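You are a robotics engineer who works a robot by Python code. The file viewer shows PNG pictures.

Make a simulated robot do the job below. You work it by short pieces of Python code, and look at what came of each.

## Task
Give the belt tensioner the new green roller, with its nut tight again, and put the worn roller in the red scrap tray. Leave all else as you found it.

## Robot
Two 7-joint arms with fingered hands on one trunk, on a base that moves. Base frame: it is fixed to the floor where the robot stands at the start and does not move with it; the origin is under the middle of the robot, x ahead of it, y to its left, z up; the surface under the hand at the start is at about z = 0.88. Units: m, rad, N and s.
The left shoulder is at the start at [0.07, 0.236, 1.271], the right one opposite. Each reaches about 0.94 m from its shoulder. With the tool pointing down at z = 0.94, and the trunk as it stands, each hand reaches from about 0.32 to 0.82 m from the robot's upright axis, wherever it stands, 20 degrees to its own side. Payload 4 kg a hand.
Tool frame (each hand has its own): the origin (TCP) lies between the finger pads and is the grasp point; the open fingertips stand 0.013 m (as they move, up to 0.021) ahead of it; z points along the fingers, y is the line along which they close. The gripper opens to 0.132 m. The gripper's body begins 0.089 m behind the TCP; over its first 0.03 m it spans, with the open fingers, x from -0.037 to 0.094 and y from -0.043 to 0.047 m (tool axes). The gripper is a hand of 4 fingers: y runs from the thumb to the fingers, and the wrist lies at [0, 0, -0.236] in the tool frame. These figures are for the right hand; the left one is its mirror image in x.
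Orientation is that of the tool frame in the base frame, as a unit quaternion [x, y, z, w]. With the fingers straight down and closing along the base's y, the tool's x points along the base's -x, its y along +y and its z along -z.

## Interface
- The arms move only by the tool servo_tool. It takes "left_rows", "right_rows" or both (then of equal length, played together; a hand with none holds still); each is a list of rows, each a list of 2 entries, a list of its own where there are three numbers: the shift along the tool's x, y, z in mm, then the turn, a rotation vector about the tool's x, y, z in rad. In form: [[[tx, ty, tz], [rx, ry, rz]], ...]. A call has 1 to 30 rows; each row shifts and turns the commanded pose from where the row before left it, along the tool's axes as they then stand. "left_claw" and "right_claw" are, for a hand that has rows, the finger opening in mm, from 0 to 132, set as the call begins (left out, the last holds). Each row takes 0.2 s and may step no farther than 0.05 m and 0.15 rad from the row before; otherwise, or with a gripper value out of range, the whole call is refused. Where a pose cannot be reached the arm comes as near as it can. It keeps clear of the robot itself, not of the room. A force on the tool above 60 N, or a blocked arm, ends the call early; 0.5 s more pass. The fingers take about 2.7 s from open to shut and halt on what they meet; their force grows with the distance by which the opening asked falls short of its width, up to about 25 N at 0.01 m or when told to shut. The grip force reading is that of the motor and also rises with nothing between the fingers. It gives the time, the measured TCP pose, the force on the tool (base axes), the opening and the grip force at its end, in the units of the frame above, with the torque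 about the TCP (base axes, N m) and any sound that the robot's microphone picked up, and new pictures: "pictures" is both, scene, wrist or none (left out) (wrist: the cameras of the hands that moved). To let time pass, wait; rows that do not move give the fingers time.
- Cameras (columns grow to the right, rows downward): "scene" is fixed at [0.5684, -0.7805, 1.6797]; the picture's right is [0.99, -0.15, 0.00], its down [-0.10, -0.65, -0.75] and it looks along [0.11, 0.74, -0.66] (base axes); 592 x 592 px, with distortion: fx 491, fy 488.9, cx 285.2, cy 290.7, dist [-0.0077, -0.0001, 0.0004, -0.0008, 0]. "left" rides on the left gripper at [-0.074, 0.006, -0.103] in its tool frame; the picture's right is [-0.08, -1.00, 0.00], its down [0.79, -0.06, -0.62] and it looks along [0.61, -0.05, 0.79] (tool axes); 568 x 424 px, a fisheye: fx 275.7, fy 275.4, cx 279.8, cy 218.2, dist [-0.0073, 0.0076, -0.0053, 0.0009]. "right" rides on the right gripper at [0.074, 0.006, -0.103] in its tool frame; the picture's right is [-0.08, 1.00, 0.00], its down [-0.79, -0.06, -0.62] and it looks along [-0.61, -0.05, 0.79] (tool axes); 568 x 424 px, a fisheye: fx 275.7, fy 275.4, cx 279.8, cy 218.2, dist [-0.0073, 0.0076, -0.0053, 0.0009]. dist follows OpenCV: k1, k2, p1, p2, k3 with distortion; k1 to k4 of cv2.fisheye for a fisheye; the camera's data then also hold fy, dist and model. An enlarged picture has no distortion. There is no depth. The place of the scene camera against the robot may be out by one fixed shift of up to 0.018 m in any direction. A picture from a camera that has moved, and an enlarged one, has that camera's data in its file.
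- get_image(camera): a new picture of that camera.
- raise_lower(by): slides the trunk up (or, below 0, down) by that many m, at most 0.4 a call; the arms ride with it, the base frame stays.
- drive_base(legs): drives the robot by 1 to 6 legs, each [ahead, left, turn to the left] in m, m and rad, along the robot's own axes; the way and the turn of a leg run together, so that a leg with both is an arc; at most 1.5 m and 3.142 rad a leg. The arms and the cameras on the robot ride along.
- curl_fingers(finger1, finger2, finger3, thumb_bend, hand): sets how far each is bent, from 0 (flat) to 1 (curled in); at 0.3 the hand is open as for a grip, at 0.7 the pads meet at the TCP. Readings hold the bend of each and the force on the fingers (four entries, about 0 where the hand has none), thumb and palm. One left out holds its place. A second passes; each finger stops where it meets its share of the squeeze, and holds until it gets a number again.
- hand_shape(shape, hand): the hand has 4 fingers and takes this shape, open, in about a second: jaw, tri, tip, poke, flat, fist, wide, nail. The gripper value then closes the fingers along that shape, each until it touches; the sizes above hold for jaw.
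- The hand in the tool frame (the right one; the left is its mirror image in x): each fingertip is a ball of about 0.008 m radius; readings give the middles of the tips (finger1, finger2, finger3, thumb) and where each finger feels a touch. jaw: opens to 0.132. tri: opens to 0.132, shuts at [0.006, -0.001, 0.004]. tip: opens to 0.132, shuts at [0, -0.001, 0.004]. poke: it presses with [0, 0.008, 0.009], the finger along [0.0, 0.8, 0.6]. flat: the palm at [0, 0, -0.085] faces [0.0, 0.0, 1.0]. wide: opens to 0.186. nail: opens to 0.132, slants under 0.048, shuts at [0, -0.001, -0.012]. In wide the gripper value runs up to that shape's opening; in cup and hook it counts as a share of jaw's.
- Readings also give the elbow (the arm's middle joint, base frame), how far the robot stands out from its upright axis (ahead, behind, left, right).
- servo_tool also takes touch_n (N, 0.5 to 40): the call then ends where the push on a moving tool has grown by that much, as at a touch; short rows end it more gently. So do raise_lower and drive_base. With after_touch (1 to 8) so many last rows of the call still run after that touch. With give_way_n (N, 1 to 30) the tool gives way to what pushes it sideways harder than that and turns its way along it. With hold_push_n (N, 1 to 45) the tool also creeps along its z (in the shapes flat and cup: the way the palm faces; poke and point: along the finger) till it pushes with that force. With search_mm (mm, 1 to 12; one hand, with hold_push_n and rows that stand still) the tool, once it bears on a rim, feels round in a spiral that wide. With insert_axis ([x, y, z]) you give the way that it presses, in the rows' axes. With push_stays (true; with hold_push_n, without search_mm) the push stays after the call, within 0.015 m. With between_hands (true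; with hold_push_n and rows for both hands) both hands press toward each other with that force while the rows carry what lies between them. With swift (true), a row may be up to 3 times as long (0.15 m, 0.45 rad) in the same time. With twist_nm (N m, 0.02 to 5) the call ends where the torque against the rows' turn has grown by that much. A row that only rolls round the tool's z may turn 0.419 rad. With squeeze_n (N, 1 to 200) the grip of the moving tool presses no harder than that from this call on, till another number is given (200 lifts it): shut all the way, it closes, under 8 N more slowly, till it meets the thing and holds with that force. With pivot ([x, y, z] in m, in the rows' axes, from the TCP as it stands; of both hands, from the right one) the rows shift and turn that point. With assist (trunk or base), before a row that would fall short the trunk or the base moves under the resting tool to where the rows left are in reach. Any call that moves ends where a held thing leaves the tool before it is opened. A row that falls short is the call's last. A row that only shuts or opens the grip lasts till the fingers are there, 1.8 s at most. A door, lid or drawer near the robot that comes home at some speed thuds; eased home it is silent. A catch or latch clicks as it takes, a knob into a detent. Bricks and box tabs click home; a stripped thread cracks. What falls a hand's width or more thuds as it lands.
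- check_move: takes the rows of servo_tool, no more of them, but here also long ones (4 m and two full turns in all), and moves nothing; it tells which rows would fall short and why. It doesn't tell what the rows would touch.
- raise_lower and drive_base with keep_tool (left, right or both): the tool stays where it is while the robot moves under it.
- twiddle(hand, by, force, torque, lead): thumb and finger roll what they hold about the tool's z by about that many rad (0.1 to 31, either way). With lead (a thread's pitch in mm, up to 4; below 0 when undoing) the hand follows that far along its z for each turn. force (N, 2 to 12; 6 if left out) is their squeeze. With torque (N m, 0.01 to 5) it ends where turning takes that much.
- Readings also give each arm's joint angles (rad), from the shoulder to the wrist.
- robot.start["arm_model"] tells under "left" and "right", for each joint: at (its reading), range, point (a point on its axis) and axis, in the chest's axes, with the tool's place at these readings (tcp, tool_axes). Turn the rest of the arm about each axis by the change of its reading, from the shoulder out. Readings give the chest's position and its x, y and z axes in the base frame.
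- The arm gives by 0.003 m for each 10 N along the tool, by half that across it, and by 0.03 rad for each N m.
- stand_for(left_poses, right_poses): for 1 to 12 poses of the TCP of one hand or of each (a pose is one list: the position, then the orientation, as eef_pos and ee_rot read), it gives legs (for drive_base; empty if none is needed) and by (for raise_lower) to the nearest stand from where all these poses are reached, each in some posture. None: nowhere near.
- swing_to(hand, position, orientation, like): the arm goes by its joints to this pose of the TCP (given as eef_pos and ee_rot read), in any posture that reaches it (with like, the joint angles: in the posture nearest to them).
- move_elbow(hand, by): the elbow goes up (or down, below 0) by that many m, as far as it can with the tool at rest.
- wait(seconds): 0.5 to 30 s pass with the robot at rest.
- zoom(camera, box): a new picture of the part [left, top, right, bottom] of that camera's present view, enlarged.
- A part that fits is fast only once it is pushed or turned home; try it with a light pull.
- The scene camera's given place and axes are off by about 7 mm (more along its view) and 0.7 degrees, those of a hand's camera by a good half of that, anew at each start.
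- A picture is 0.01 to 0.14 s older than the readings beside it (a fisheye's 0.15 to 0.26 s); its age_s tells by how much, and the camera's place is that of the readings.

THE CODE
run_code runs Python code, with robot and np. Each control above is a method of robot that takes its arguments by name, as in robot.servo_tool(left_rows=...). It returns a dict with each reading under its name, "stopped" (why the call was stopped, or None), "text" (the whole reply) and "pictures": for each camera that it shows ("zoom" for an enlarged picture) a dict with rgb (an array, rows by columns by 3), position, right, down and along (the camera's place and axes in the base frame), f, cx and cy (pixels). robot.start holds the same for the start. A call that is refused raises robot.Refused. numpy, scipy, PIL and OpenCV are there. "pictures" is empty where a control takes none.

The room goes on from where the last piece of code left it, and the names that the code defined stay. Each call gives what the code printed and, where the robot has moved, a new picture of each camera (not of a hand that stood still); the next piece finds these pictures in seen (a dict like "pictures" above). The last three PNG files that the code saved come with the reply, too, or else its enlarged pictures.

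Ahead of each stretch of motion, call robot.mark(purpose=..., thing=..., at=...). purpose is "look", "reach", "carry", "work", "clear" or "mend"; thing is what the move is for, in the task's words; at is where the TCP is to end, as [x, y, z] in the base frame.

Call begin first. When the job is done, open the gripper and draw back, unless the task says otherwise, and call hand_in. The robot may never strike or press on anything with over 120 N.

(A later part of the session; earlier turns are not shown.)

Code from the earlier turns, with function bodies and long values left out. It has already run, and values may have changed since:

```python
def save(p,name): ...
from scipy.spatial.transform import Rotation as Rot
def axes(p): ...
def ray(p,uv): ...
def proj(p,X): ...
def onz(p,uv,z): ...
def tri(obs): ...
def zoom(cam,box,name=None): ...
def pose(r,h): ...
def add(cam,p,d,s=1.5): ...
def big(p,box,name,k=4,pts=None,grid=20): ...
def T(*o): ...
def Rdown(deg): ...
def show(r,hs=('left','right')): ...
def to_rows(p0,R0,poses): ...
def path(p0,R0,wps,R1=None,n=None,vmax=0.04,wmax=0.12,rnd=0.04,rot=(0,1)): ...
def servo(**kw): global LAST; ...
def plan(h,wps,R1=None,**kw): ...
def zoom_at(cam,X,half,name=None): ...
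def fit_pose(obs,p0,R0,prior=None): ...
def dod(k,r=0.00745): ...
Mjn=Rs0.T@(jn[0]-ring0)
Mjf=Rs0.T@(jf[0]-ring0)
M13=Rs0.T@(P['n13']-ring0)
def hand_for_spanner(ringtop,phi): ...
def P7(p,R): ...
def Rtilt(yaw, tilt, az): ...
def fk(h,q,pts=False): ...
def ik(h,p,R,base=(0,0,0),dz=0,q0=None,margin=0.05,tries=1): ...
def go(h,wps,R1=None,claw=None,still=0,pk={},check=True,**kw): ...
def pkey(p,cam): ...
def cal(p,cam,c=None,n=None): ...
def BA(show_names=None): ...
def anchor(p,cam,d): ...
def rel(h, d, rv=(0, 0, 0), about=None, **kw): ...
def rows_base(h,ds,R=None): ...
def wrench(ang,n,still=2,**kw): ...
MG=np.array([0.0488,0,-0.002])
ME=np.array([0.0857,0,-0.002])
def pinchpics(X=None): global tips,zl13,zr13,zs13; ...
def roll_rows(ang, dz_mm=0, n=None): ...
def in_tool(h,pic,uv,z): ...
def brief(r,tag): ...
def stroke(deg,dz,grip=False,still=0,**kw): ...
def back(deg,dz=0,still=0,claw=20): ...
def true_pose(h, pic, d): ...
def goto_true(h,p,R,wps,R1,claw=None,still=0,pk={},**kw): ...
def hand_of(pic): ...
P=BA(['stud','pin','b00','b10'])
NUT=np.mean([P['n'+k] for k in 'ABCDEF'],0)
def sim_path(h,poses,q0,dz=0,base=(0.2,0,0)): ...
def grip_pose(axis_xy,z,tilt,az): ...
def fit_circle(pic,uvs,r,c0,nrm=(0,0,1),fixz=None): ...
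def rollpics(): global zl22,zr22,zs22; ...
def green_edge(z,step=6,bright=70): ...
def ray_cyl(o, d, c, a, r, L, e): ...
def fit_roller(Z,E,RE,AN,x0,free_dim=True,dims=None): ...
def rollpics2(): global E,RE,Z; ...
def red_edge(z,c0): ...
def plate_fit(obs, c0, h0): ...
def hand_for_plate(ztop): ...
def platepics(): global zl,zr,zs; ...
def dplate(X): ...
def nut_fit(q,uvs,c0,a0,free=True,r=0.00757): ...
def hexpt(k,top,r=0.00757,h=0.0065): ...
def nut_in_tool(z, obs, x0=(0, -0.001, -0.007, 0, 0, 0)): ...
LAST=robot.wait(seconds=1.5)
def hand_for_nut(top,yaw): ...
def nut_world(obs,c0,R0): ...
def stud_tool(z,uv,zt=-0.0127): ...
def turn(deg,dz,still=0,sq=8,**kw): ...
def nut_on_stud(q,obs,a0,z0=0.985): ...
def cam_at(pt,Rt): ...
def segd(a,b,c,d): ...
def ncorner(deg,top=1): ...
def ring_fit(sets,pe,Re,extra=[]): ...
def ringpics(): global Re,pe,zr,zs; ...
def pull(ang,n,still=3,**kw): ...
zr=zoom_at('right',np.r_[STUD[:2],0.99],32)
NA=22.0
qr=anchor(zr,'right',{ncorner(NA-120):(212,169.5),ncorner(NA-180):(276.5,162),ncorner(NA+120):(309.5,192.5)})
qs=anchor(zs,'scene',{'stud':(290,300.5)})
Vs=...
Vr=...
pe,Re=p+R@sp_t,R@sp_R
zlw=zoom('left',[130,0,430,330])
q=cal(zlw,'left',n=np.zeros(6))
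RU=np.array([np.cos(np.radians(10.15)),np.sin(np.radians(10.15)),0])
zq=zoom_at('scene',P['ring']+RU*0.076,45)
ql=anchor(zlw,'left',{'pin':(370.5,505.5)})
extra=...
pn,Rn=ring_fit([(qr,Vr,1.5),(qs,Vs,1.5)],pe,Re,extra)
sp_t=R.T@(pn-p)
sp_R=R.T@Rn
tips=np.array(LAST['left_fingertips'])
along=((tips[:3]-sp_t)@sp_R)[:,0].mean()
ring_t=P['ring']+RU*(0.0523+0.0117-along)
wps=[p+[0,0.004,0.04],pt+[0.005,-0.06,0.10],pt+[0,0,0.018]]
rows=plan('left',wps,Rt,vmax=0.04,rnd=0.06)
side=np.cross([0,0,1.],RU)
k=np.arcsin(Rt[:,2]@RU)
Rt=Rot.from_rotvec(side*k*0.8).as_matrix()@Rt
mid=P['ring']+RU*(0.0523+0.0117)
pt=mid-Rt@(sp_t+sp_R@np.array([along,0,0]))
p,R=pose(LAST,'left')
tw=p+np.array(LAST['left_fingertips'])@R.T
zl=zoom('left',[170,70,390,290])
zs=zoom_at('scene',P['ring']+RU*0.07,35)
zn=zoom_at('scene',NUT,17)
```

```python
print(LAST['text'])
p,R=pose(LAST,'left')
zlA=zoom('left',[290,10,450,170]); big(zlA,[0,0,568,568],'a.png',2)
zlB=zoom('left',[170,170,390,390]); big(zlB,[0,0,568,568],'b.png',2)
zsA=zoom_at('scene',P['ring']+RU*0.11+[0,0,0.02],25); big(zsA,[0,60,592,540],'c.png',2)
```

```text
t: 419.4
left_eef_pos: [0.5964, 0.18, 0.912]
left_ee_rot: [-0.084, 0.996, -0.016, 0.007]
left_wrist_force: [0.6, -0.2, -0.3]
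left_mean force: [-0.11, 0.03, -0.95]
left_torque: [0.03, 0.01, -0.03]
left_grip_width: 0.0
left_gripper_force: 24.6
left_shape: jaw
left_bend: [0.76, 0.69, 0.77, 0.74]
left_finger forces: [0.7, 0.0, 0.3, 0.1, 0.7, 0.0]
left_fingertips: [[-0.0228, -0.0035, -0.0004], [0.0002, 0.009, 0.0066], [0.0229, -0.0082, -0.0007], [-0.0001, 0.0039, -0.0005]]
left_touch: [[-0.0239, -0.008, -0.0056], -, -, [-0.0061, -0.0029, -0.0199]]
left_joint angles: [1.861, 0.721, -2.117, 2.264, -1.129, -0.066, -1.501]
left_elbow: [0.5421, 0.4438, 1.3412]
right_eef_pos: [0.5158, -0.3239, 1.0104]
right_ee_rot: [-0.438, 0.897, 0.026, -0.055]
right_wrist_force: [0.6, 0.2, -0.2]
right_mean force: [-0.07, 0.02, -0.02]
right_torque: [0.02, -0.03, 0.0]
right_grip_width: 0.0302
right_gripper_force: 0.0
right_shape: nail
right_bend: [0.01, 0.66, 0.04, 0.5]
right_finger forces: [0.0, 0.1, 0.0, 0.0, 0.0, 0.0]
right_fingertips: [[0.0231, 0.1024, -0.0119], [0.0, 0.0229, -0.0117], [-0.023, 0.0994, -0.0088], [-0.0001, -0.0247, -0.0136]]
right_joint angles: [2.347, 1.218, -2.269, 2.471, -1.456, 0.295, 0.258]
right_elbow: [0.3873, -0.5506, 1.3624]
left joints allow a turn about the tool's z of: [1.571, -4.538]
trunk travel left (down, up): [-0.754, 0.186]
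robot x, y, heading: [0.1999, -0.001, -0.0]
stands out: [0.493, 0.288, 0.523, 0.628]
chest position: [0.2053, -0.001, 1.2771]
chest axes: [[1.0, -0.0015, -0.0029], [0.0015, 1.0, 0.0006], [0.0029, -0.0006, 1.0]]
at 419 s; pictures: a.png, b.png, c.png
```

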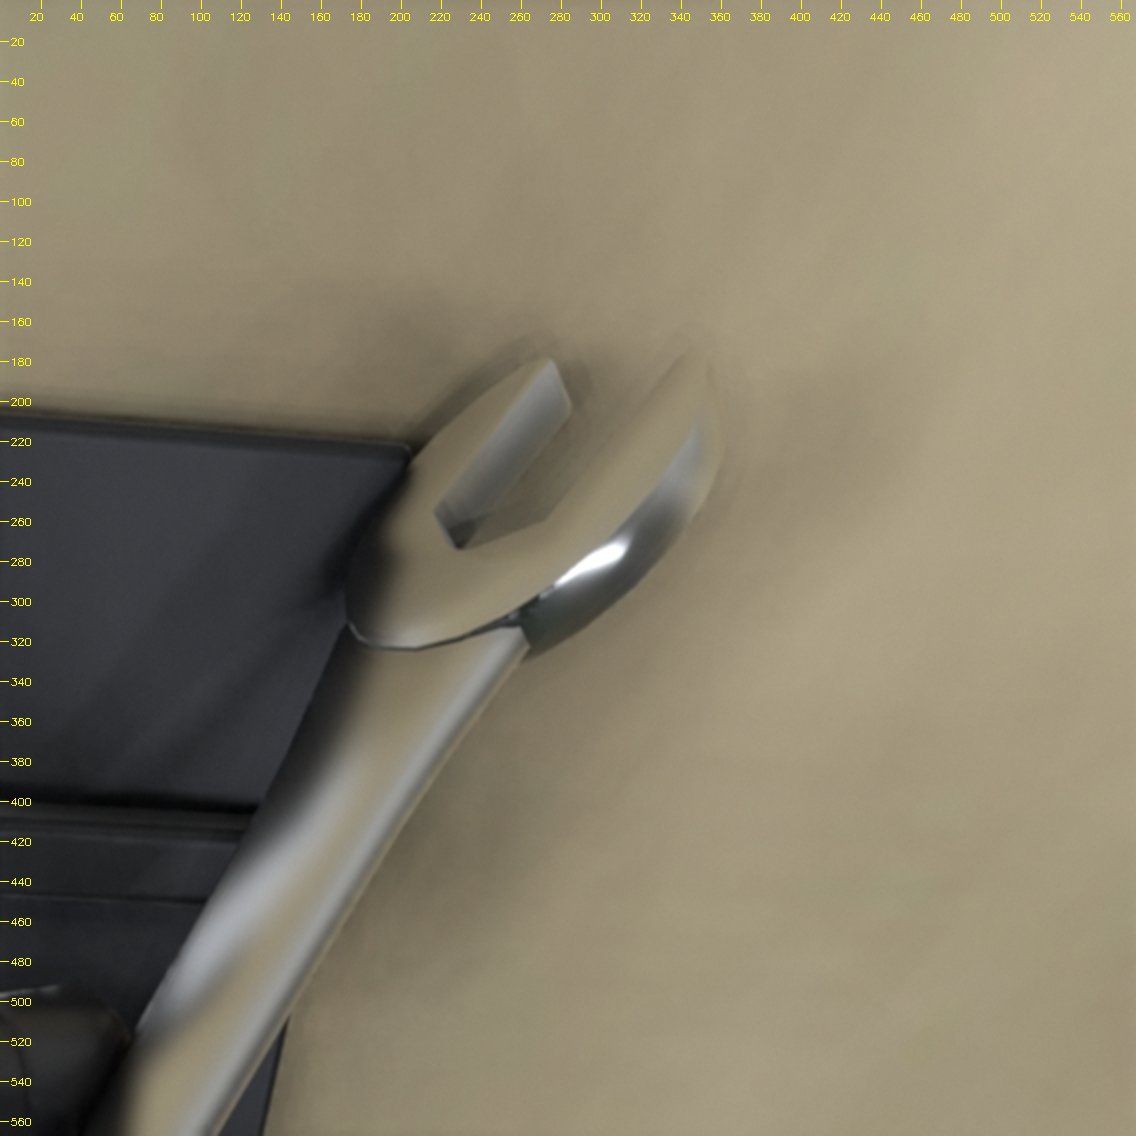

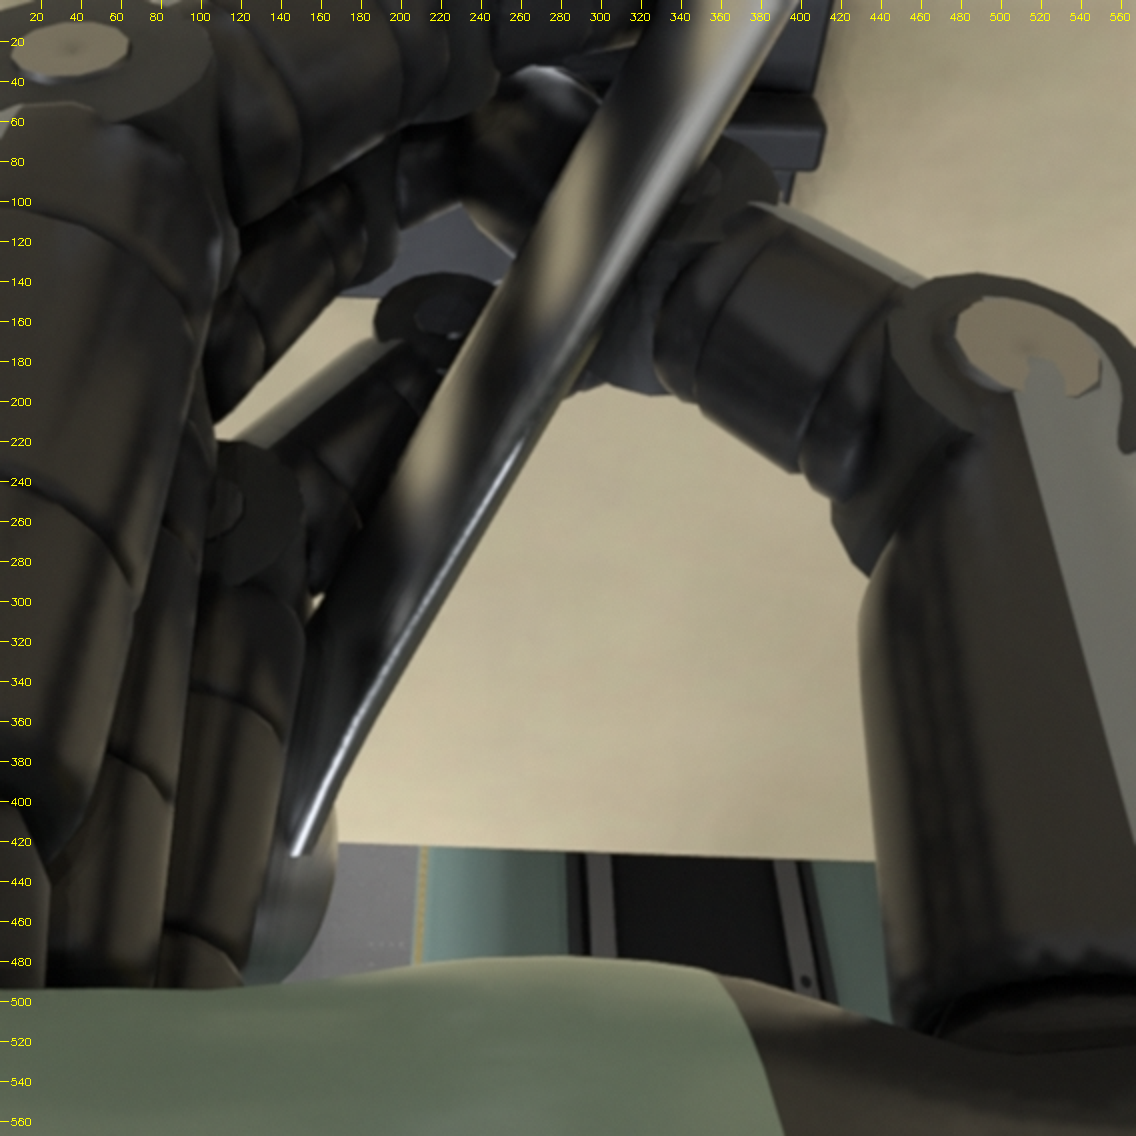

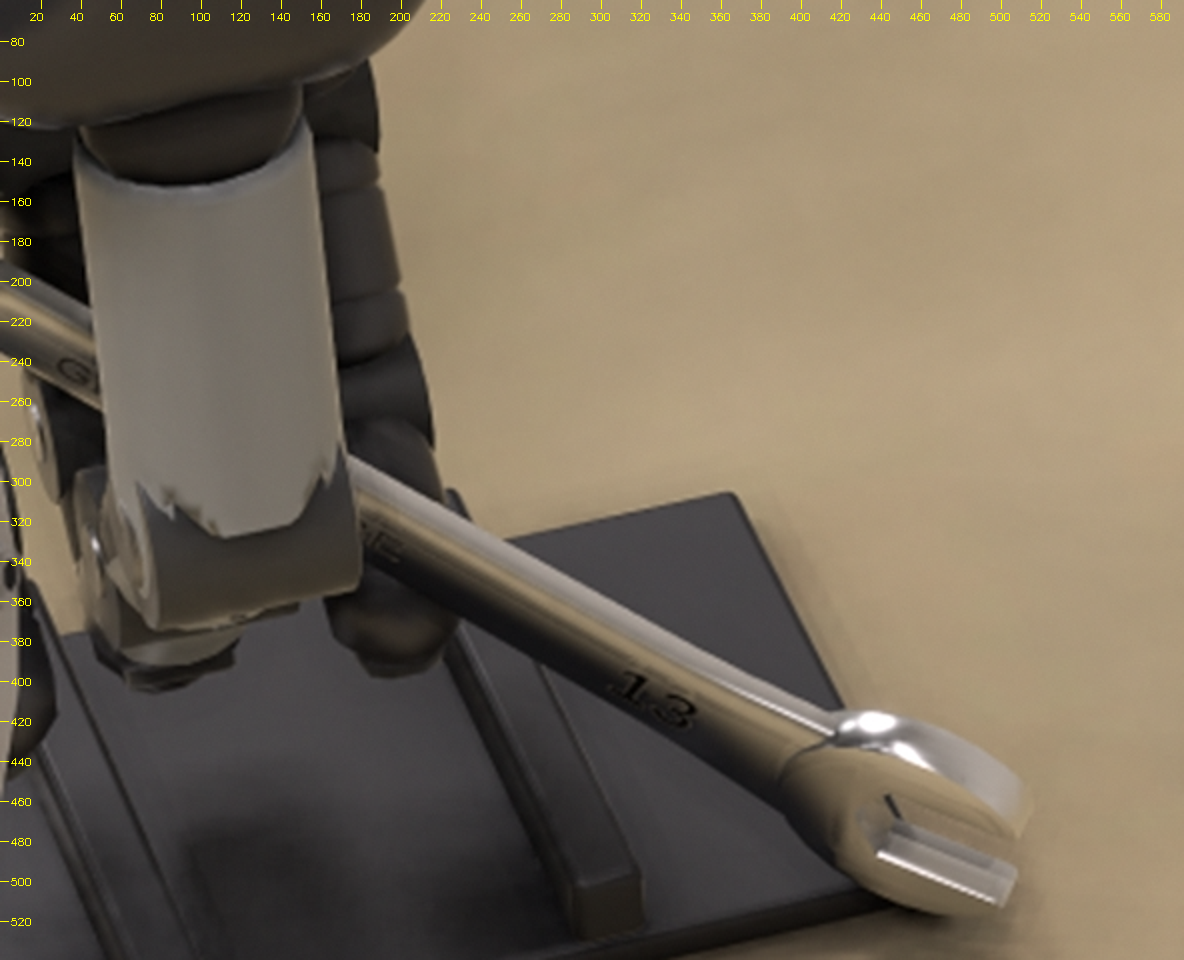

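```python
rp=robot.get_image(camera='right')['pictures']['right']; print(proj(cal(rp,'right'),p))
try:
    zrA=zoom_at('right',p+[0,0,0.02],45); big(zrA,[0,0,568,568],'a.png',2)
except Exception as e: print(e)
zsB=zoom_at('scene',p+[0,0,0.04],50); big(zsB,[0,0,592,592],'b.png',2)
```

```text
[417.4905 357.2351]
at 419 s; pictures: a.png, b.png
```

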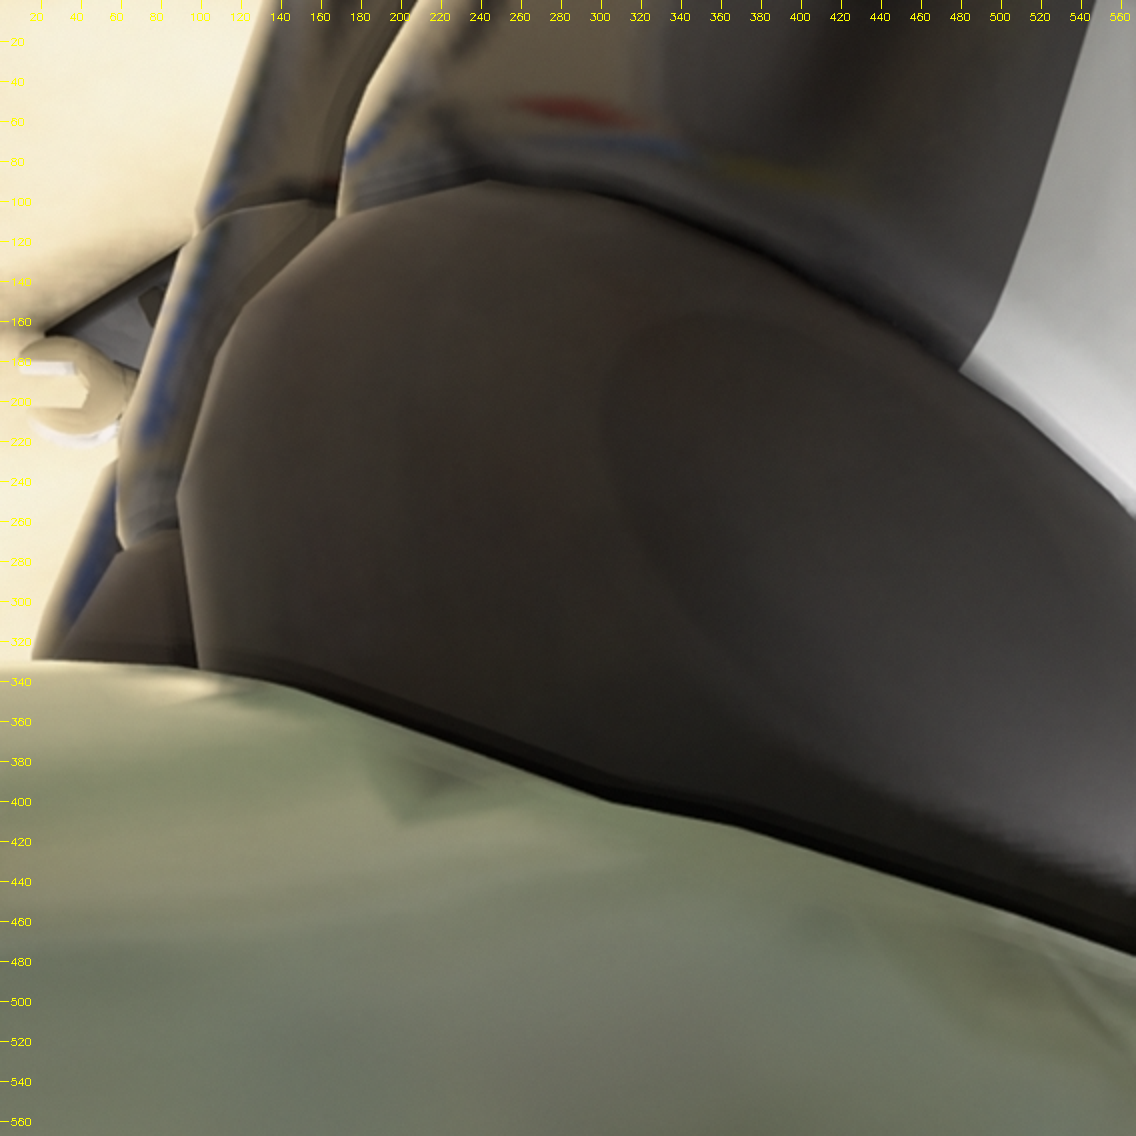

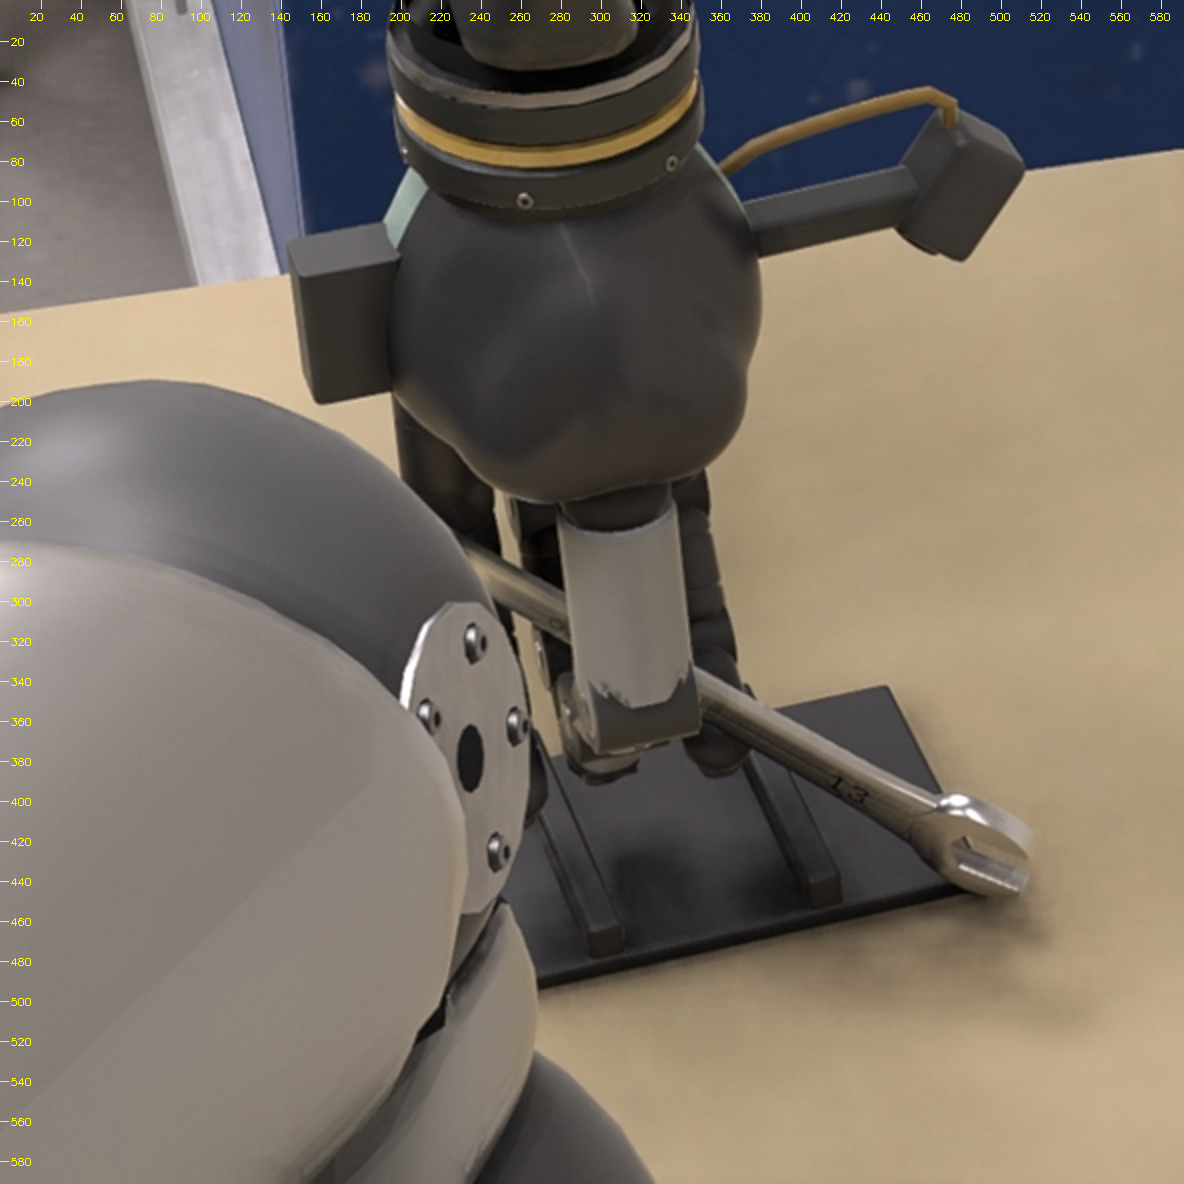

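```python
qsA=anchor(zsA,'scene',{'r11':(367,305)}); qsB=anchor(zsB,'scene',{'r11':(443.5,342)})
qlA=anchor(zlA,'left',{'r10':(205,221)}); qlB=cal(zlB,'left',n=np.zeros(6)); 
obs=[(qsA,M13,(326,409),2),(qsA,ME,(194,332),2),(qsA,MG,(36,246),2),(qsA,Mjn,(499,512),3),(qsA,Mjf,(507,478),3),
     (qlA,Mjn,(285,203),3),(qlA,np.array(Mjn)+[0,0,-0.005],(274,179),4),(qlA,np.array(Mjf)+[0,0,-0.004],(342,176),4),(qlB,(0,0,-0.0044),(143,462),8)]
R0=Rot.from_euler('ZYX',[-15,28,95],degrees=True).as_matrix(); p0=np.array([0.68,0.155,0.895])-R0@np.array(Mjn)
ps_,Rs_,f=fit_pose(obs,p0,R0); print(np.round(f,1)); print(ps_,Rot.from_matrix(Rs_).as_euler('ZYX',degrees=True))
for nm,m in (('ring',(0,0,-0.0044)),('40',(0.04,0,-0.0044)),('60',(0.06,0,-0.0044)),('85',(0.085,0,-0.0044)),('head',(0.148,0.002,-0.0044)),('lowjaw',(0.15,-0.009,-0.0044)),('tip',Mjn)):
    X=ps_+Rs_@np.array(m); print(nm,X.round(4),'tool',(R.T@(X-p)).round(4),'rest along/side',round((X-P['ring'])@RU*1e3,1),round((X-P['ring'])@side*1e3,1))
for t_ in (LAST['left_touch'][0],LAST['left_touch'][3]): print('touch in spanner',(Rs_.T@(p+R@np.array(t_)-ps_)*1e3).round(1))
print({k:(round(float((P[k]-P['ring'])@RU*1e3),1),round(float((P[k]-P['ring'])@side*1e3),1)) for k in ('r00','r01','r10','r11')})
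```

```text
anchor [-0.      0.     -0.     -0.0001 -0.0003 -0.    ] [-0.  0.]
anchor [-0.      0.     -0.     -0.0001 -0.0003 -0.    ] [-0.  0.]
anchor [-0.0018  0.0006  0.0011 -0.0012 -0.0019 -0.001 ] [-0.7  0.2]
[ 0.6  0.3 -1.4  0.2  1.  -0.3 -0.8 -0.5  0.7 -0.3 -0.8  0.5 -0.3  0.1  1.3 -0.4  0.3 -1. ]
[0.5474 0.1895 0.9713] [-18.4839  30.5463 111.9362]
ring [0.5495 0.1931 0.9727] tool [ 0.0433  0.0187 -0.0619] rest along/side 19.0 22.8
40 [0.5822 0.1822 0.9524] tool [ 0.0132  0.0032 -0.0407] rest along/side 49.2 6.3
60 [0.5985 0.1767 0.9422] tool [-0.0019 -0.0046 -0.0301] rest along/side 64.3 -1.9
85 [0.619  0.1699 0.9295] tool [-0.0207 -0.0143 -0.0168] rest along/side 83.2 -12.3
head [0.6711 0.1517 0.8991] tool [-0.0687 -0.04    0.015 ] rest along/side 131.3 -39.4
lowjaw [0.6691 0.1567 0.8893] tool [-0.0675 -0.0344  0.0246] rest along/side 130.2 -34.1
tip [0.6799 0.1478 0.8884] tool [-0.0766 -0.0449  0.026 ] rest along/side 139.3 -44.7
touch in spanner [ 90.9 -11.6  -7. ]
touch in spanner [67.9 -7.8 -4.7]
{'r00': (16.9, -35.1), 'r01': (16.0, 34.6), 'r10': (136.1, -33.2), 'r11': (135.1, 36.0)}
at 419 s; pictures: none, as the robot has not moved
```

```python
p,R=pose(LAST,'left'); lp=cal(robot.get_image(camera='left')['pictures']['left'],'left',n=np.zeros(6))
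def on_x(q,uv,x):
    o,d=ray(q,uv); o=R.T@(o-p); d=R.T@d; return o+d*(x-o[0])/d[0]
J={n:on_x(lp,uv,x) for n,uv,x in (('f1 mid',(168,177),-0.033),('f1 dist',(243,143),-0.032),('f1 base',(125,345),-0.028),('th mid',(383,243),-0.012),('th dist',(305,204),-0.010))}
print({k:v.round(4) for k,v in J.items()})
tips=np.array(LAST['left_fingertips'])
def hand_balls():
    B=[]
    for i,x in enumerate((-0.023,0,0.023)):
        off=tips[i]-tips[0]; off[0]=0
        ch=[np.r_[x,0.034,-0.085],np.r_[x,J['f1 mid'][1:]]+off*0.25,np.r_[x,J['f1 dist'][1:]]+off*0.65,tips[i]]
        for a,b,r_ in zip(ch[:-1],ch[1:],(0.012,0.0115,0.010)): B+=[(a+(b-a)*t_,r_,'f%d'%(i+1)) for t_ in np.linspace(0,1,5)]
    ch=[np.r_[0,-0.03,-0.085],np.r_[0,J['th mid'][1:]],np.r_[0,J['th dist'][1:]],tips[3]]
    for a,b,r_ in zip(ch[:-1],ch[1:],(0.013,0.012,0.010)): B+=[(a+(b-a)*t_,r_,'th') for t_ in np.linspace(0,1,5)]
    B+=[(np.array([x,y,z]),0.002,'body') for x in (-0.094,0.04,0.055) for y in (-0.043,0.047) for z in (-0.089,-0.14)]
    return B
HB=hand_balls()
s_t=R.T@(ps_-p); s_R=R.T@Rs_
SPB=[(np.array([s_,0,-0.0044]),w_) for s_,w_ in ((0,0.011),(0.03,0.007),(0.06,0.007),(0.085,0.008),(0.105,0.009),(0.125,0.010),(0.148,0.014))]
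def ground(X,r_):
    a=(X-P['ring'])@RU; b=(X-P['ring'])@side; out=X[2]-r_-0.880
    def box(a0,a1,z1):
        q=np.array([max(a0-a,a-a1,0),max(abs(b)-0.035,0),max(X[2]-z1,0)]); return np.linalg.norm(q)-r_
    return min(out,box(0.016,0.136,0.8835),box(0.0485,0.056,0.8935),box(0.0965,0.1045,0.8935))
def sp_low(pt,Rt):
    o=pt+Rt@s_t; Rr=Rt@s_R
    return min(ground(o+Rr@(m+[0,sg*w_*0.8,0]),0.003) for m,w_ in SPB for sg in (-1,1))
def hand_low(pt,Rt): return min((ground(pt+Rt@c_,r_),n_) for c_,r_,n_ in HB)
print('now',hand_low(p,R),sp_low(p,R))
for pitch in (20,14,8):
  for roll in (75,65,55):
    Rd=Rot.from_euler('ZYX',[10,pitch,roll],degrees=True).as_matrix(); Rt=Rd@s_R.T
    com=P['ring']+RU*0.080+side*0.004; pt=com-Rt@(s_t+s_R@np.array([0.085,0,-0.0044])); pt[2]=0.93
    while min(hand_low(pt,Rt)[0],sp_low(pt,Rt))>0.001: pt[2]-=0.0005
    rows=plan('left',[(p+pt)/2+[0,0,0.008],pt],Rt,wmax=0.07)
    print(pitch,roll,'tcp',pt.round(3),'z',Rt[:,2].round(2),'y',Rt[:,1].round(2),'com z %.3f'%(pt+Rt@(s_t+s_R@np.array([0.085,0,-0.0044])))[2],'hand',np.round(hand_low(pt,Rt)[0],3),hand_low(pt,Rt)[1],'sp %.3f'%sp_low(pt,Rt),len(rows),robot.check_move(left_rows=rows)['text'][:90].replace('\n',' '))
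```

```text
{'f1 mid': array([-0.033 ,  0.0326, -0.039 ]), 'f1 dist': array([-0.032 ,  0.0134, -0.0096]), 'f1 base': array([-0.028 ,  0.0271, -0.0886]), 'th mid': array([-0.012 , -0.0388, -0.0389]), 'th dist': array([-0.01  , -0.0125, -0.0157])}
now (np.float64(0.0034210928073315217), 'f2') 0.002066483904810126
20 75 tcp [0.596 0.168 0.915] z [ 0.36 -0.47 -0.8 ] y [-0.7   0.43 -0.57] com z 0.932 hand 0.001 f2 sp 0.014 17 every row is in reach left fingertips at the last pose, as now bent (base frame): [[0.614,
20 65 tcp [0.598 0.164 0.916] z [ 0.41 -0.57 -0.71] y [-0.71  0.29 -0.64] com z 0.931 hand 0.001 f2 sp 0.014 19 every row is in reach left fingertips at the last pose, as now bent (base frame): [[0.615,
20 55 tcp [0.6   0.161 0.918] z [ 0.47 -0.65 -0.6 ] y [-0.7   0.14 -0.7 ] com z 0.929 hand 0.001 f2 sp 0.013 21 every row is in reach left fingertips at the last pose, as now bent (base frame): [[0.616,
14 75 tcp [0.598 0.168 0.916] z [ 0.44 -0.46 -0.77] y [-0.64  0.44 -0.63] com z 0.935 hand 0.001 f2 sp 0.023 17 every row is in reach left fingertips at the last pose, as now bent (base frame): [[0.616,
14 65 tcp [0.6   0.164 0.918] z [ 0.48 -0.56 -0.67] y [-0.64  0.3  -0.71] com z 0.935 hand 0.001 f2 sp 0.023 19 every row is in reach left fingertips at the last pose, as now bent (base frame): [[0.617,
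14 55 tcp [0.601 0.161 0.92 ] z [ 0.53 -0.64 -0.56] y [-0.63  0.15 -0.76] com z 0.933 hand 0.001 f2 sp 0.023 21 every row is in reach left fingertips at the last pose, as now bent (base frame): [[0.618,
8 75 tcp [0.6   0.168 0.917] z [ 0.52 -0.45 -0.73] y [-0.58  0.45 -0.68] com z 0.938 hand 0.001 f2 sp 0.031 17 every row is in reach left fingertips at the last pose, as now bent (base frame): [[0.618,
8 65 tcp [0.601 0.165 0.919] z [ 0.55 -0.55 -0.63] y [-0.56  0.31 -0.76] com z 0.938 hand 0.001 f2 sp 0.031 19 every row is in reach left fingertips at the last pose, as now bent (base frame): [[0.619,
8 55 tcp [0.602 0.161 0.921] z [ 0.58 -0.63 -0.51] y [-0.54  0.16 -0.82] com z 0.936 hand 0.001 f2 sp 0.031 21 every row is in reach left fingertips at the last pose, as now bent (base frame): [[0.619,
at 419 s; pictures: scene
```

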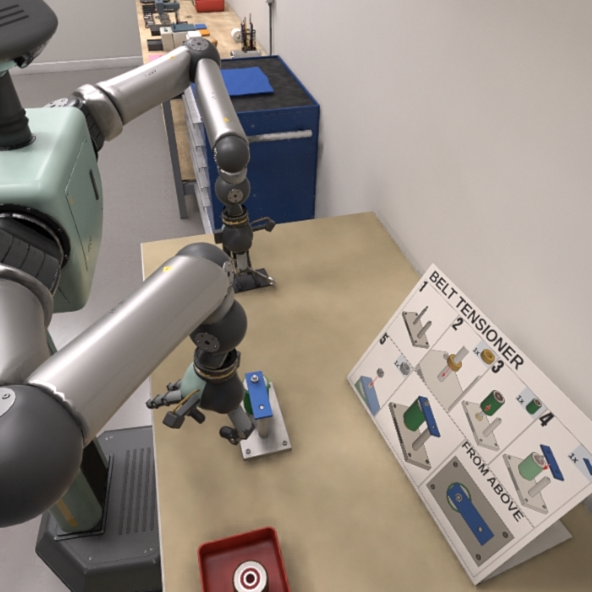

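```python
def pose_for(pitch,roll,head_along=0.145,head_side=0.0,gap=0.001,heading=10):
    Rd=Rot.from_euler('ZYX',[heading,pitch,roll],degrees=True).as_matrix(); Rt=Rd@s_R.T
    hd=P['ring']+RU*head_along+side*head_side; pt=hd-Rt@(s_t+s_R@np.array([0.148,0,-0.0044])); pt[2]=0.96
    while min(hand_low(pt,Rt)[0]-0.002,sp_low(pt,Rt))>gap: pt[2]-=0.0005
    return pt,Rt
for pitch in (30,33,36):
  for roll in (70,60):
    pt,Rt=pose_for(pitch,roll)
    pp=path(p,R,[(p+pt)/2+[0,0,0.008],pt],Rt,wmax=0.07); rows=to_rows(p,R,pp)
    print(pitch,roll,'tcp',pt.round(3),'x',Rt[:,0].round(2),'y',Rt[:,1].round(2),'z',Rt[:,2].round(2),'hand',np.round(hand_low(pt,Rt)[0],4),hand_low(pt,Rt)[1],'sp %.4f'%sp_low(pt,Rt),'on the way %.4f %.4f'%(min(hand_low(*a_)[0] for a_ in pp),min(sp_low(*a_) for a_ in pp)),len(rows),robot.check_move(left_rows=rows)['text'][:40].replace('\n',' '))
```

```text
30 70 tcp [0.605 0.163 0.915] x [-0.54 -0.76  0.35] y [-0.8   0.34 -0.49] z [ 0.25 -0.55 -0.8 ] hand 0.0029 f2 sp 0.0021 on the way 0.0029 0.0021 18 every row is in reach left fingertips at
30 60 tcp [0.608 0.16  0.916] x [-0.49 -0.75  0.45] y [-0.81  0.19 -0.55] z [ 0.32 -0.64 -0.7 ] hand 0.0027 f2 sp 0.0020 on the way 0.0027 0.0020 20 every row is in reach left fingertips at
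33 70 tcp [0.606 0.163 0.917] x [-0.52 -0.76  0.39] y [-0.83  0.34 -0.45] z [ 0.21 -0.56 -0.8 ] hand 0.0059 f2 sp 0.0010 on the way 0.0036 0.0010 18 every row is in reach left fingertips at
33 60 tcp [0.609 0.16  0.918] x [-0.46 -0.74  0.49] y [-0.84  0.19 -0.51] z [ 0.29 -0.64 -0.71] hand 0.0056 f2 sp 0.0009 on the way 0.0036 0.0009 20 every row is in reach left fingertips at
36 70 tcp [0.608 0.164 0.921] x [-0.5  -0.76  0.42] y [-0.85  0.33 -0.41] z [ 0.17 -0.56 -0.81] hand 0.0104 f2 sp 0.0009 on the way 0.0036 0.0009 18 every row is in reach left fingertips at
36 60 tcp [0.61  0.16  0.923] x [-0.44 -0.74  0.51] y [-0.86  0.19 -0.47] z [ 0.25 -0.65 -0.72] hand 0.0108 f1 sp 0.0010 on the way 0.0036 0.0010 21 every row is in reach left fingertips at
at 419 s; pictures: scene
```

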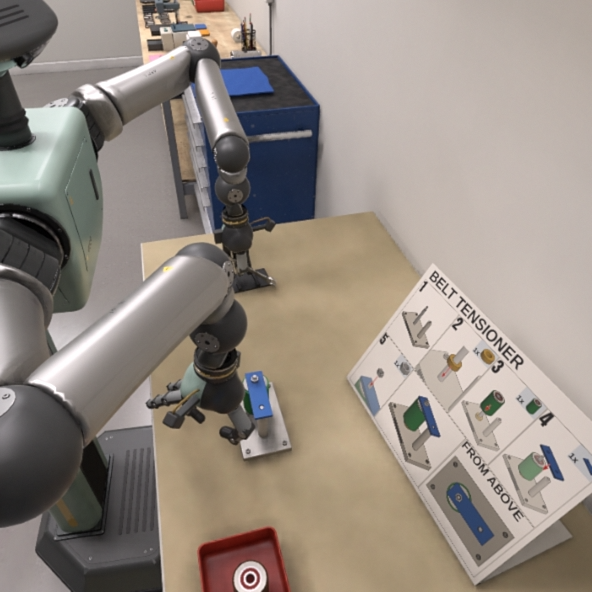

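```python
pt,Rt=pose_for(33,64)
robot.mark(purpose='mend',thing='spanner',at=[float(x) for x in pt])
r=go('left',[(p+pt)/2+[0,0,0.010],pt],Rt,still=4,pk=dict(wmax=0.07),touch_n=3)
def sppics():
    global zsA,zlB
    p,R=pose(LAST,'left')
    zsA=zoom_at('scene',P['ring']+RU*0.085+[0,0,0.025],42); big(zsA,[0,60,592,540],'a.png',2,pts=[proj(cal(zsA,'scene'),p+R@(s_t+s_R@np.array(m))) for m in (M13,ME,MG,Mjn,Mjf,(0,0,0))])
    zlB=zoom('left',[150,10,470,330]); big(zlB,[0,0,568,568],'b.png',2)
sppics()
```

```text
t 424.1 stopped: stopped in row 21 (left hand): the force on the tool changed by as much as was asked; the commanded pose now lies on the row's line, as far along as the tool got
left [0.6079 0.1617 0.9191] yaw 56.94 z [ 0.2627 -0.6108 -0.7469] F [0.1, -1.2, 2.2] T [-0.01, -0.15, -0.13] w 0.0 gf 24.7 ff [0.0, 0.0, 4.4, 0.0, 5.6, 0.1]
   tips [[-0.0237, -0.0068, -0.0012], [0.0002, 0.009, 0.0066], [0.0231, -0.0073, 0.0004], [-0.0001, 0.0039, -0.0005]] q [1.571, 1.349, -2.073, 2.328, -0.485, -0.094, -1.251]
   | left_mean force: [-0.02, -1.79, 2.31]
   | left_touch: [-, -, [0.0272, 0.0197, -0.0345], [-0.0051, -0.0031, -0.0189]]
   | right_mean force: [0.38, -0.02, 0.22]
   | left joints allow a turn about the tool's z of: [1.745, -4.189]
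   | stopped in row 21 (left hand): the force on the tool changed by as much as was asked; the commanded pose now lies on the row's line, as far along as the tool got
at 424 s; pictures: scene, left, a.png, b.png
```

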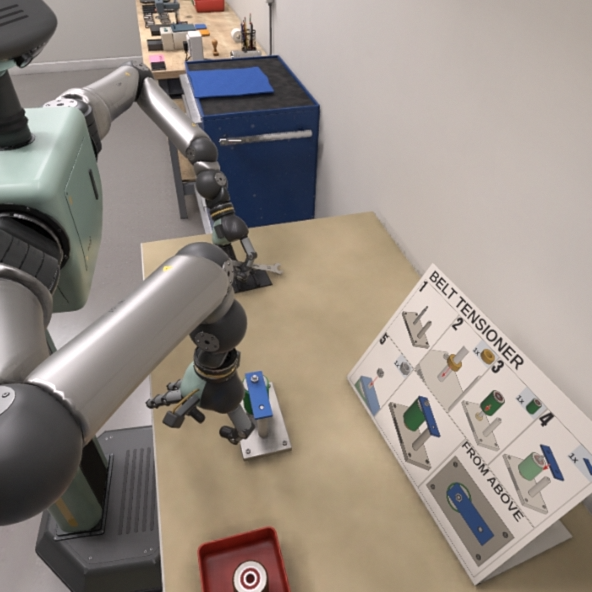

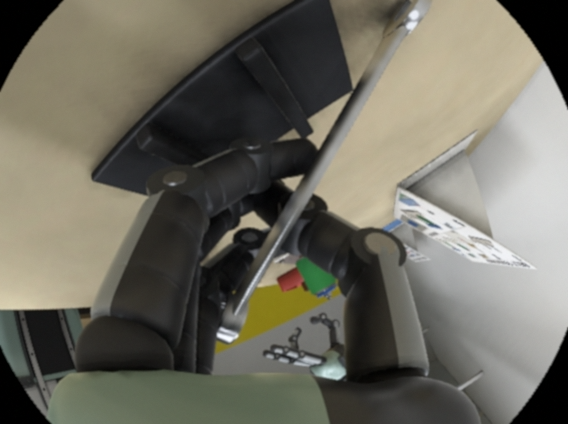

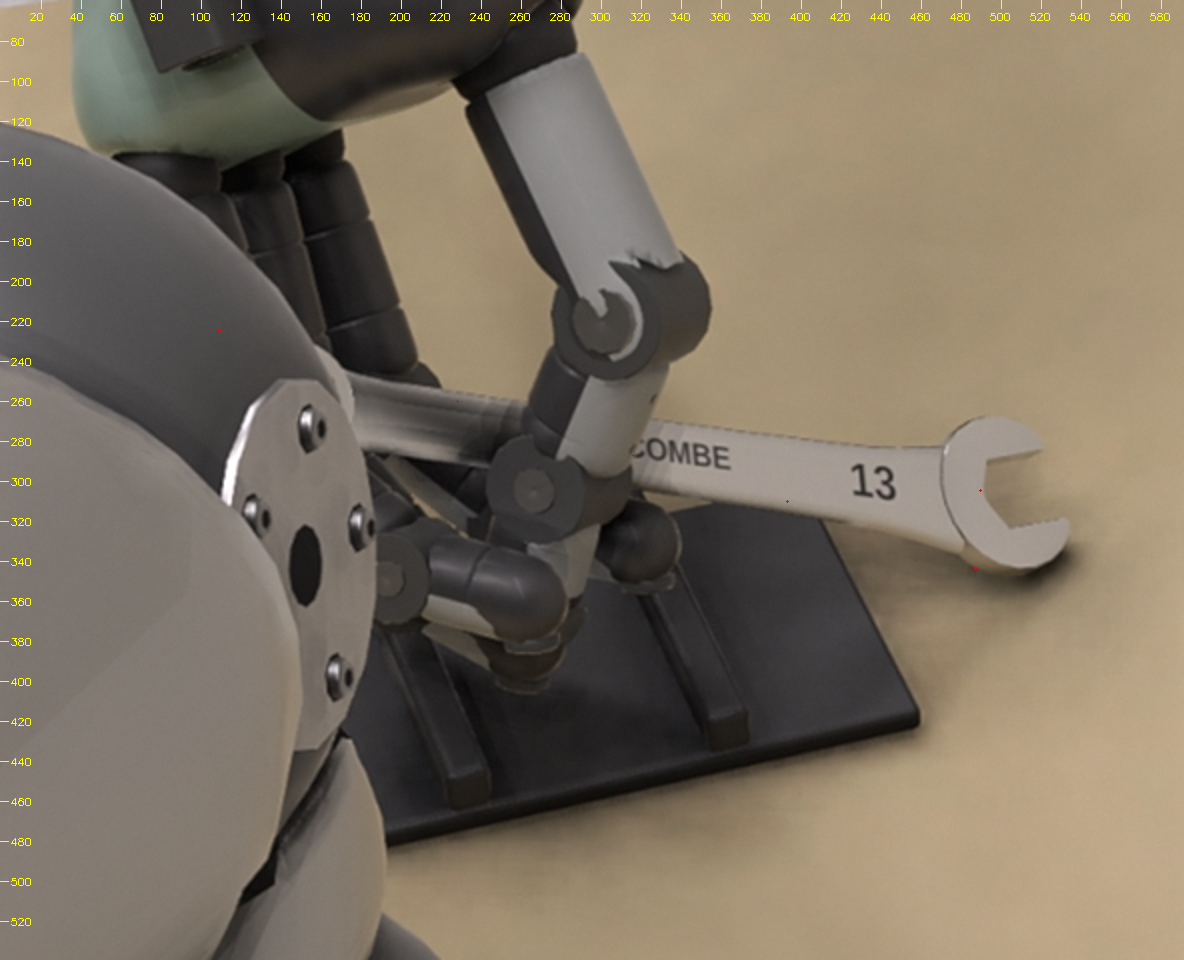

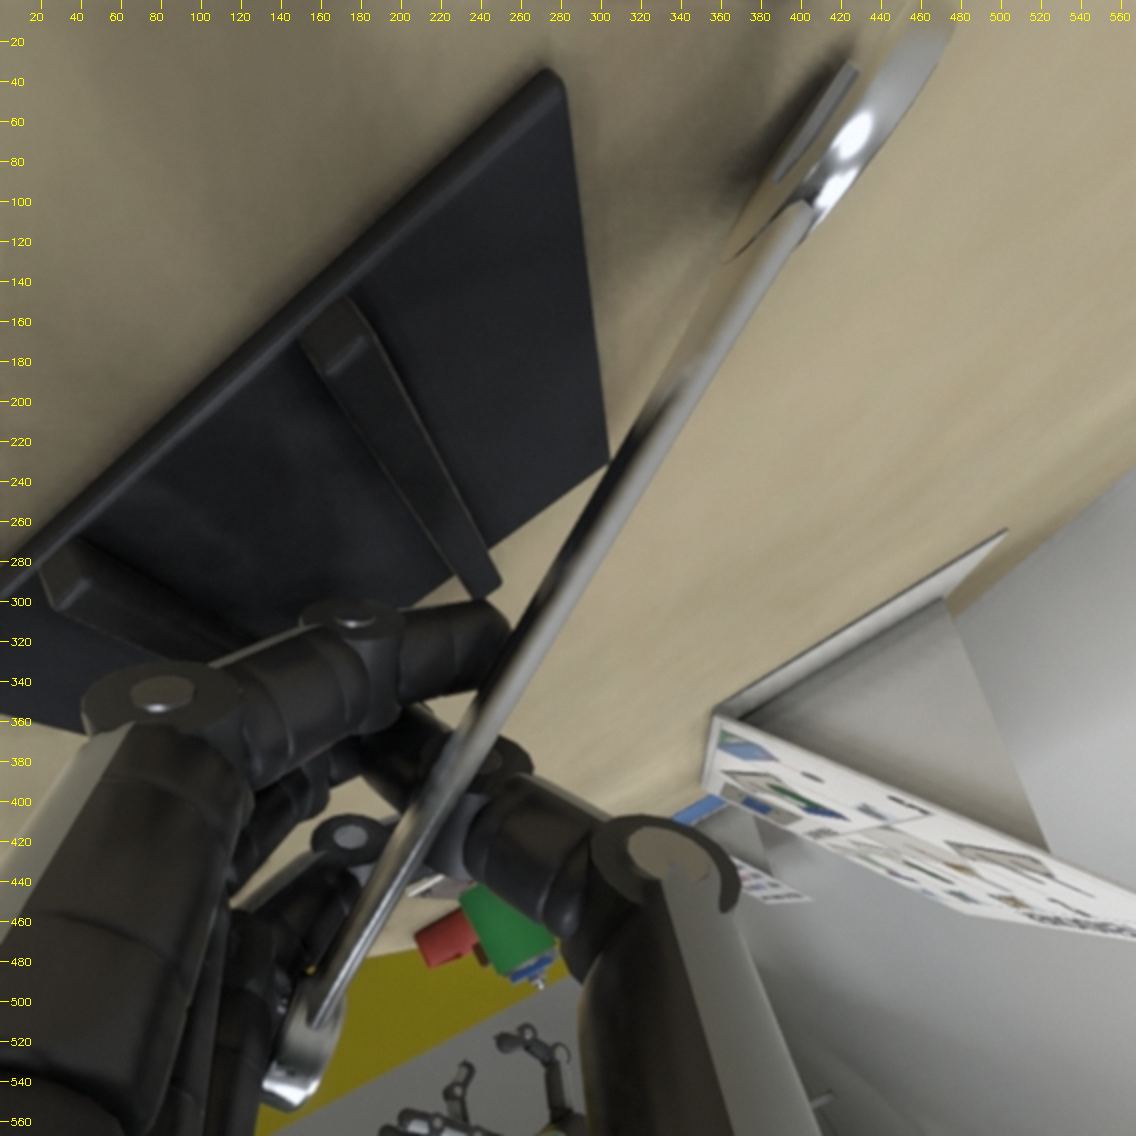

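```python
p,R=pose(LAST,'left')
qsA=anchor(zsA,'scene',{'r10':(459.5,416)}); qlB=anchor(zlB,'left',{'r11':(282,43),'r10':(304,229)})
obs=[(qsA,M13,(436,300),1.5),(qsA,ME,(361,289),1.5),(qsA,Mjn,(534,319),2.5),(qsA,Mjf,(520,283),2.5),(qlB,Mjn,(429,35),4),(qlB,(0,0,-0.0044),(153,520),8)]
ps_,Rs_,f=fit_pose(obs,p+R@s_t,R@s_R); print(np.round(f,1)); print(ps_,Rot.from_matrix(Rs_).as_euler('ZYX',degrees=True))
def sp_report():
    for nm,m in (('ring',(0,0,-0.0044)),('40',(0.04,0,-0.0044)),('60',(0.06,0,-0.0044)),('85',(0.085,0,-0.0044)),('head',(0.148,0.002,-0.0044)),('lowjaw',(0.152,-0.009,-0.0064))):
        X=ps_+Rs_@np.array(m); print(nm,X.round(4),'tool',(R.T@(X-p)).round(4),'rest along/side',round((X-P['ring'])@RU*1e3,1),round((X-P['ring'])@side*1e3,1))
    for t_ in LAST['left_touch'] or []:
        if t_ is not None: print('touch in spanner',(Rs_.T@(p+R@np.array(t_)-ps_)*1e3).round(1),'world',(p+R@np.array(t_)).round(4))
sp_report(); s_t=R.T@(ps_-p); s_R=R.T@Rs_; print(hand_low(p,R),R)
for c_,r_,n_ in HB[:60]:
    if n_!='body': X=p+R@c_; print(n_,X.round(3),(Rs_.T@(X-ps_)*1e3).round(0),end=' | ')
```

```text
anchor [-0.      0.      0.     -0.0003 -0.     -0.    ] [-0.  0.]
anchor [-0.0012  0.0005  0.0004 -0.0008 -0.0007 -0.0006] [-0.6 -0.   0.1  0.5]
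[ 0.4  0.3 -0.2 -0.2 -1.   0.4  0.   0.1  0.8  0.1 -0.1 -0.2]
[0.5716 0.1687 0.9608] [16.0217 27.5206 40.4185]
ring [0.5693 0.171  0.9578] tool [ 0.029   0.0152 -0.0448] rest along/side 34.5 -2.4
40 [0.6034 0.1808 0.9394] tool [-0.0032 -0.0016 -0.028 ] rest along/side 69.8 1.2
60 [0.6205 0.1857 0.9301] tool [-0.0193 -0.0099 -0.0196] rest along/side 87.5 3.1
85 [0.6418 0.1919 0.9186] tool [-0.0395 -0.0204 -0.0091] rest along/side 109.5 5.3
head [0.6956 0.2089 0.8906] tool [-0.091  -0.0471  0.0155] rest along/side 165.6 12.6
lowjaw [0.6971 0.202  0.8811] tool [-0.0907 -0.0453  0.0272] rest along/side 165.8 5.5
touch in spanner [ 3.9 -9.3 -9.7] world [0.5691 0.1672 0.9471]
touch in spanner [46.  -7.3 -4.3] world [0.608  0.1763 0.9325]
(np.float64(0.007200702274337067), 'f2') [[-0.4892 -0.8317  0.2627]
 [-0.7516  0.2491 -0.6108]
 [ 0.4425 -0.4962 -0.7469]]
f1 [0.569 0.239 0.956] [ 17.  54. -42.] | f1 [0.572 0.232 0.947] [ 22.  44. -43.] | f1 [0.575 0.225 0.939] [ 27.  34. -43.] | f1 [0.578 0.218 0.93 ] [ 32.  23. -43.] | f1 [0.582 0.211 0.922] [ 37.  13. -43.] | f1 [0.582 0.211 0.922] [ 37.  13. -43.] | f1 [0.588 0.205 0.919] [ 42.   7. -39.] | f1 [0.594 0.2   0.916] [ 47.   1. -35.] | f1 [0.6   0.194 0.913] [ 52.  -5. -31.] | f1 [0.605 0.188 0.909] [ 57. -11. -27.] | f1 [0.605 0.188 0.909] [ 57. -11. -27.] | f1 [0.61  0.186 0.91 ] [ 60. -13. -24.] | f1 [0.614 0.183 0.91 ] [ 63. -14. -20.] | f1 [0.618 0.181 0.911] [ 65. -15. -16.] | f1 [0.622 0.178 0.911] [ 68. -17. -13.] | f2 [0.557 0.222 0.966] [ -1.  45. -32.] | f2 [0.56  0.215 0.957] [  3.  34. -33.] | f2 [0.563 0.208 0.947] [  8.  23. -34.] | f2 [0.566 0.201 0.938] [ 13.  12. -35.] | f2 [0.568 0.193 0.929] [ 18.   2. -36.] | f2 [0.568 0.193 0.929] [ 18.   2. -36.] | f2 [0.573 0.188 0.925] [ 23.  -5. -33.] | f2 [0.579 0.182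 0.921] [ 28. -12. -30.] | f2 [0.584 0.176 0.916] [ 32. -19. -28.] | f2 [0.589 0.17  0.912] [ 37. -25. -25.] | f2 [0.589 0.17  0.912] [ 37. -25. -25.] | f2 [0.592 0.168 0.912] [ 40. -28. -22.] | f2 [0.595 0.165 0.911] [ 42. -30. -19.] | f2 [0.599 0.162 0.91 ] [ 45. -32. -17.] | f2 [0.602 0.16  0.91 ] [ 47. -34. -14.] | f3 [0.546 0.205 0.976] [-20.  36. -22.] | f3 [0.55  0.198 0.968] [-15.  26. -22.] | f3 [0.553 0.19  0.959] [-10.  15. -22.] | f3 [0.557 0.183 0.951] [ -5.   5. -22.] | f3 [0.56  0.176 0.943] [  0.  -5. -22.] | f3 [0.56  0.176 0.943] [  0.  -5. -22.] | f3 [0.567 0.17  0.94 ] [  6. -11. -18.] | f3 [0.573 0.165 0.937] [ 11. -17. -13.] | f3 [0.579 0.159 0.934] [ 16. -23.  -9.] | f3 [0.585 0.153 0.931] [ 22. -29.  -4.] | f3 [0.585 0.153 0.931] [ 22. -29.  -4.] | f3 [0.59  0.15  0.932] [ 24. -30.  -0.] | f3 [0.594 0.148 0.933] [ 27. -31.   4.] | f3 [0.599 0.145 0.933] [ 30. -33.   8.] | f3 [0.603 0.143 0.934] [ 33. -34.  12.] | th [0.611 0.206 0.997] [25. 55. 25.] | th [0.615 0.199 0.99 ] [31. 44. 27.] | th [0.62  0.191 0.982] [37. 34. 28.] | th [0.625 0.183 0.975] [43. 24. 30.] | th [0.63  0.176 0.967] [48. 14. 31.] | th [0.63  0.176 0.967] [48. 14. 31.] | th [0.626 0.174 0.96 ] [48.  8. 25.] | th [0.622 0.172 0.952] [48.  2. 19.] | th [0.618 0.17  0.945] [47. -5. 12.] | th [0.614 0.168 0.937] [ 47. -11.   6.] | th [0.614 0.168 0.937] [ 47. -11.   6.] | th [0.612 0.167 0.932] [ 47. -15.   2.] | th [0.609 0.166 0.927] [ 47. -19.  -1.] | th [0.607 0.164 0.922] [ 47. -23.  -5.] | th [0.605 0.163 0.917] [ 47. -27.  -9.] |
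at 424 s; pictures: none, as the robot has not moved
```

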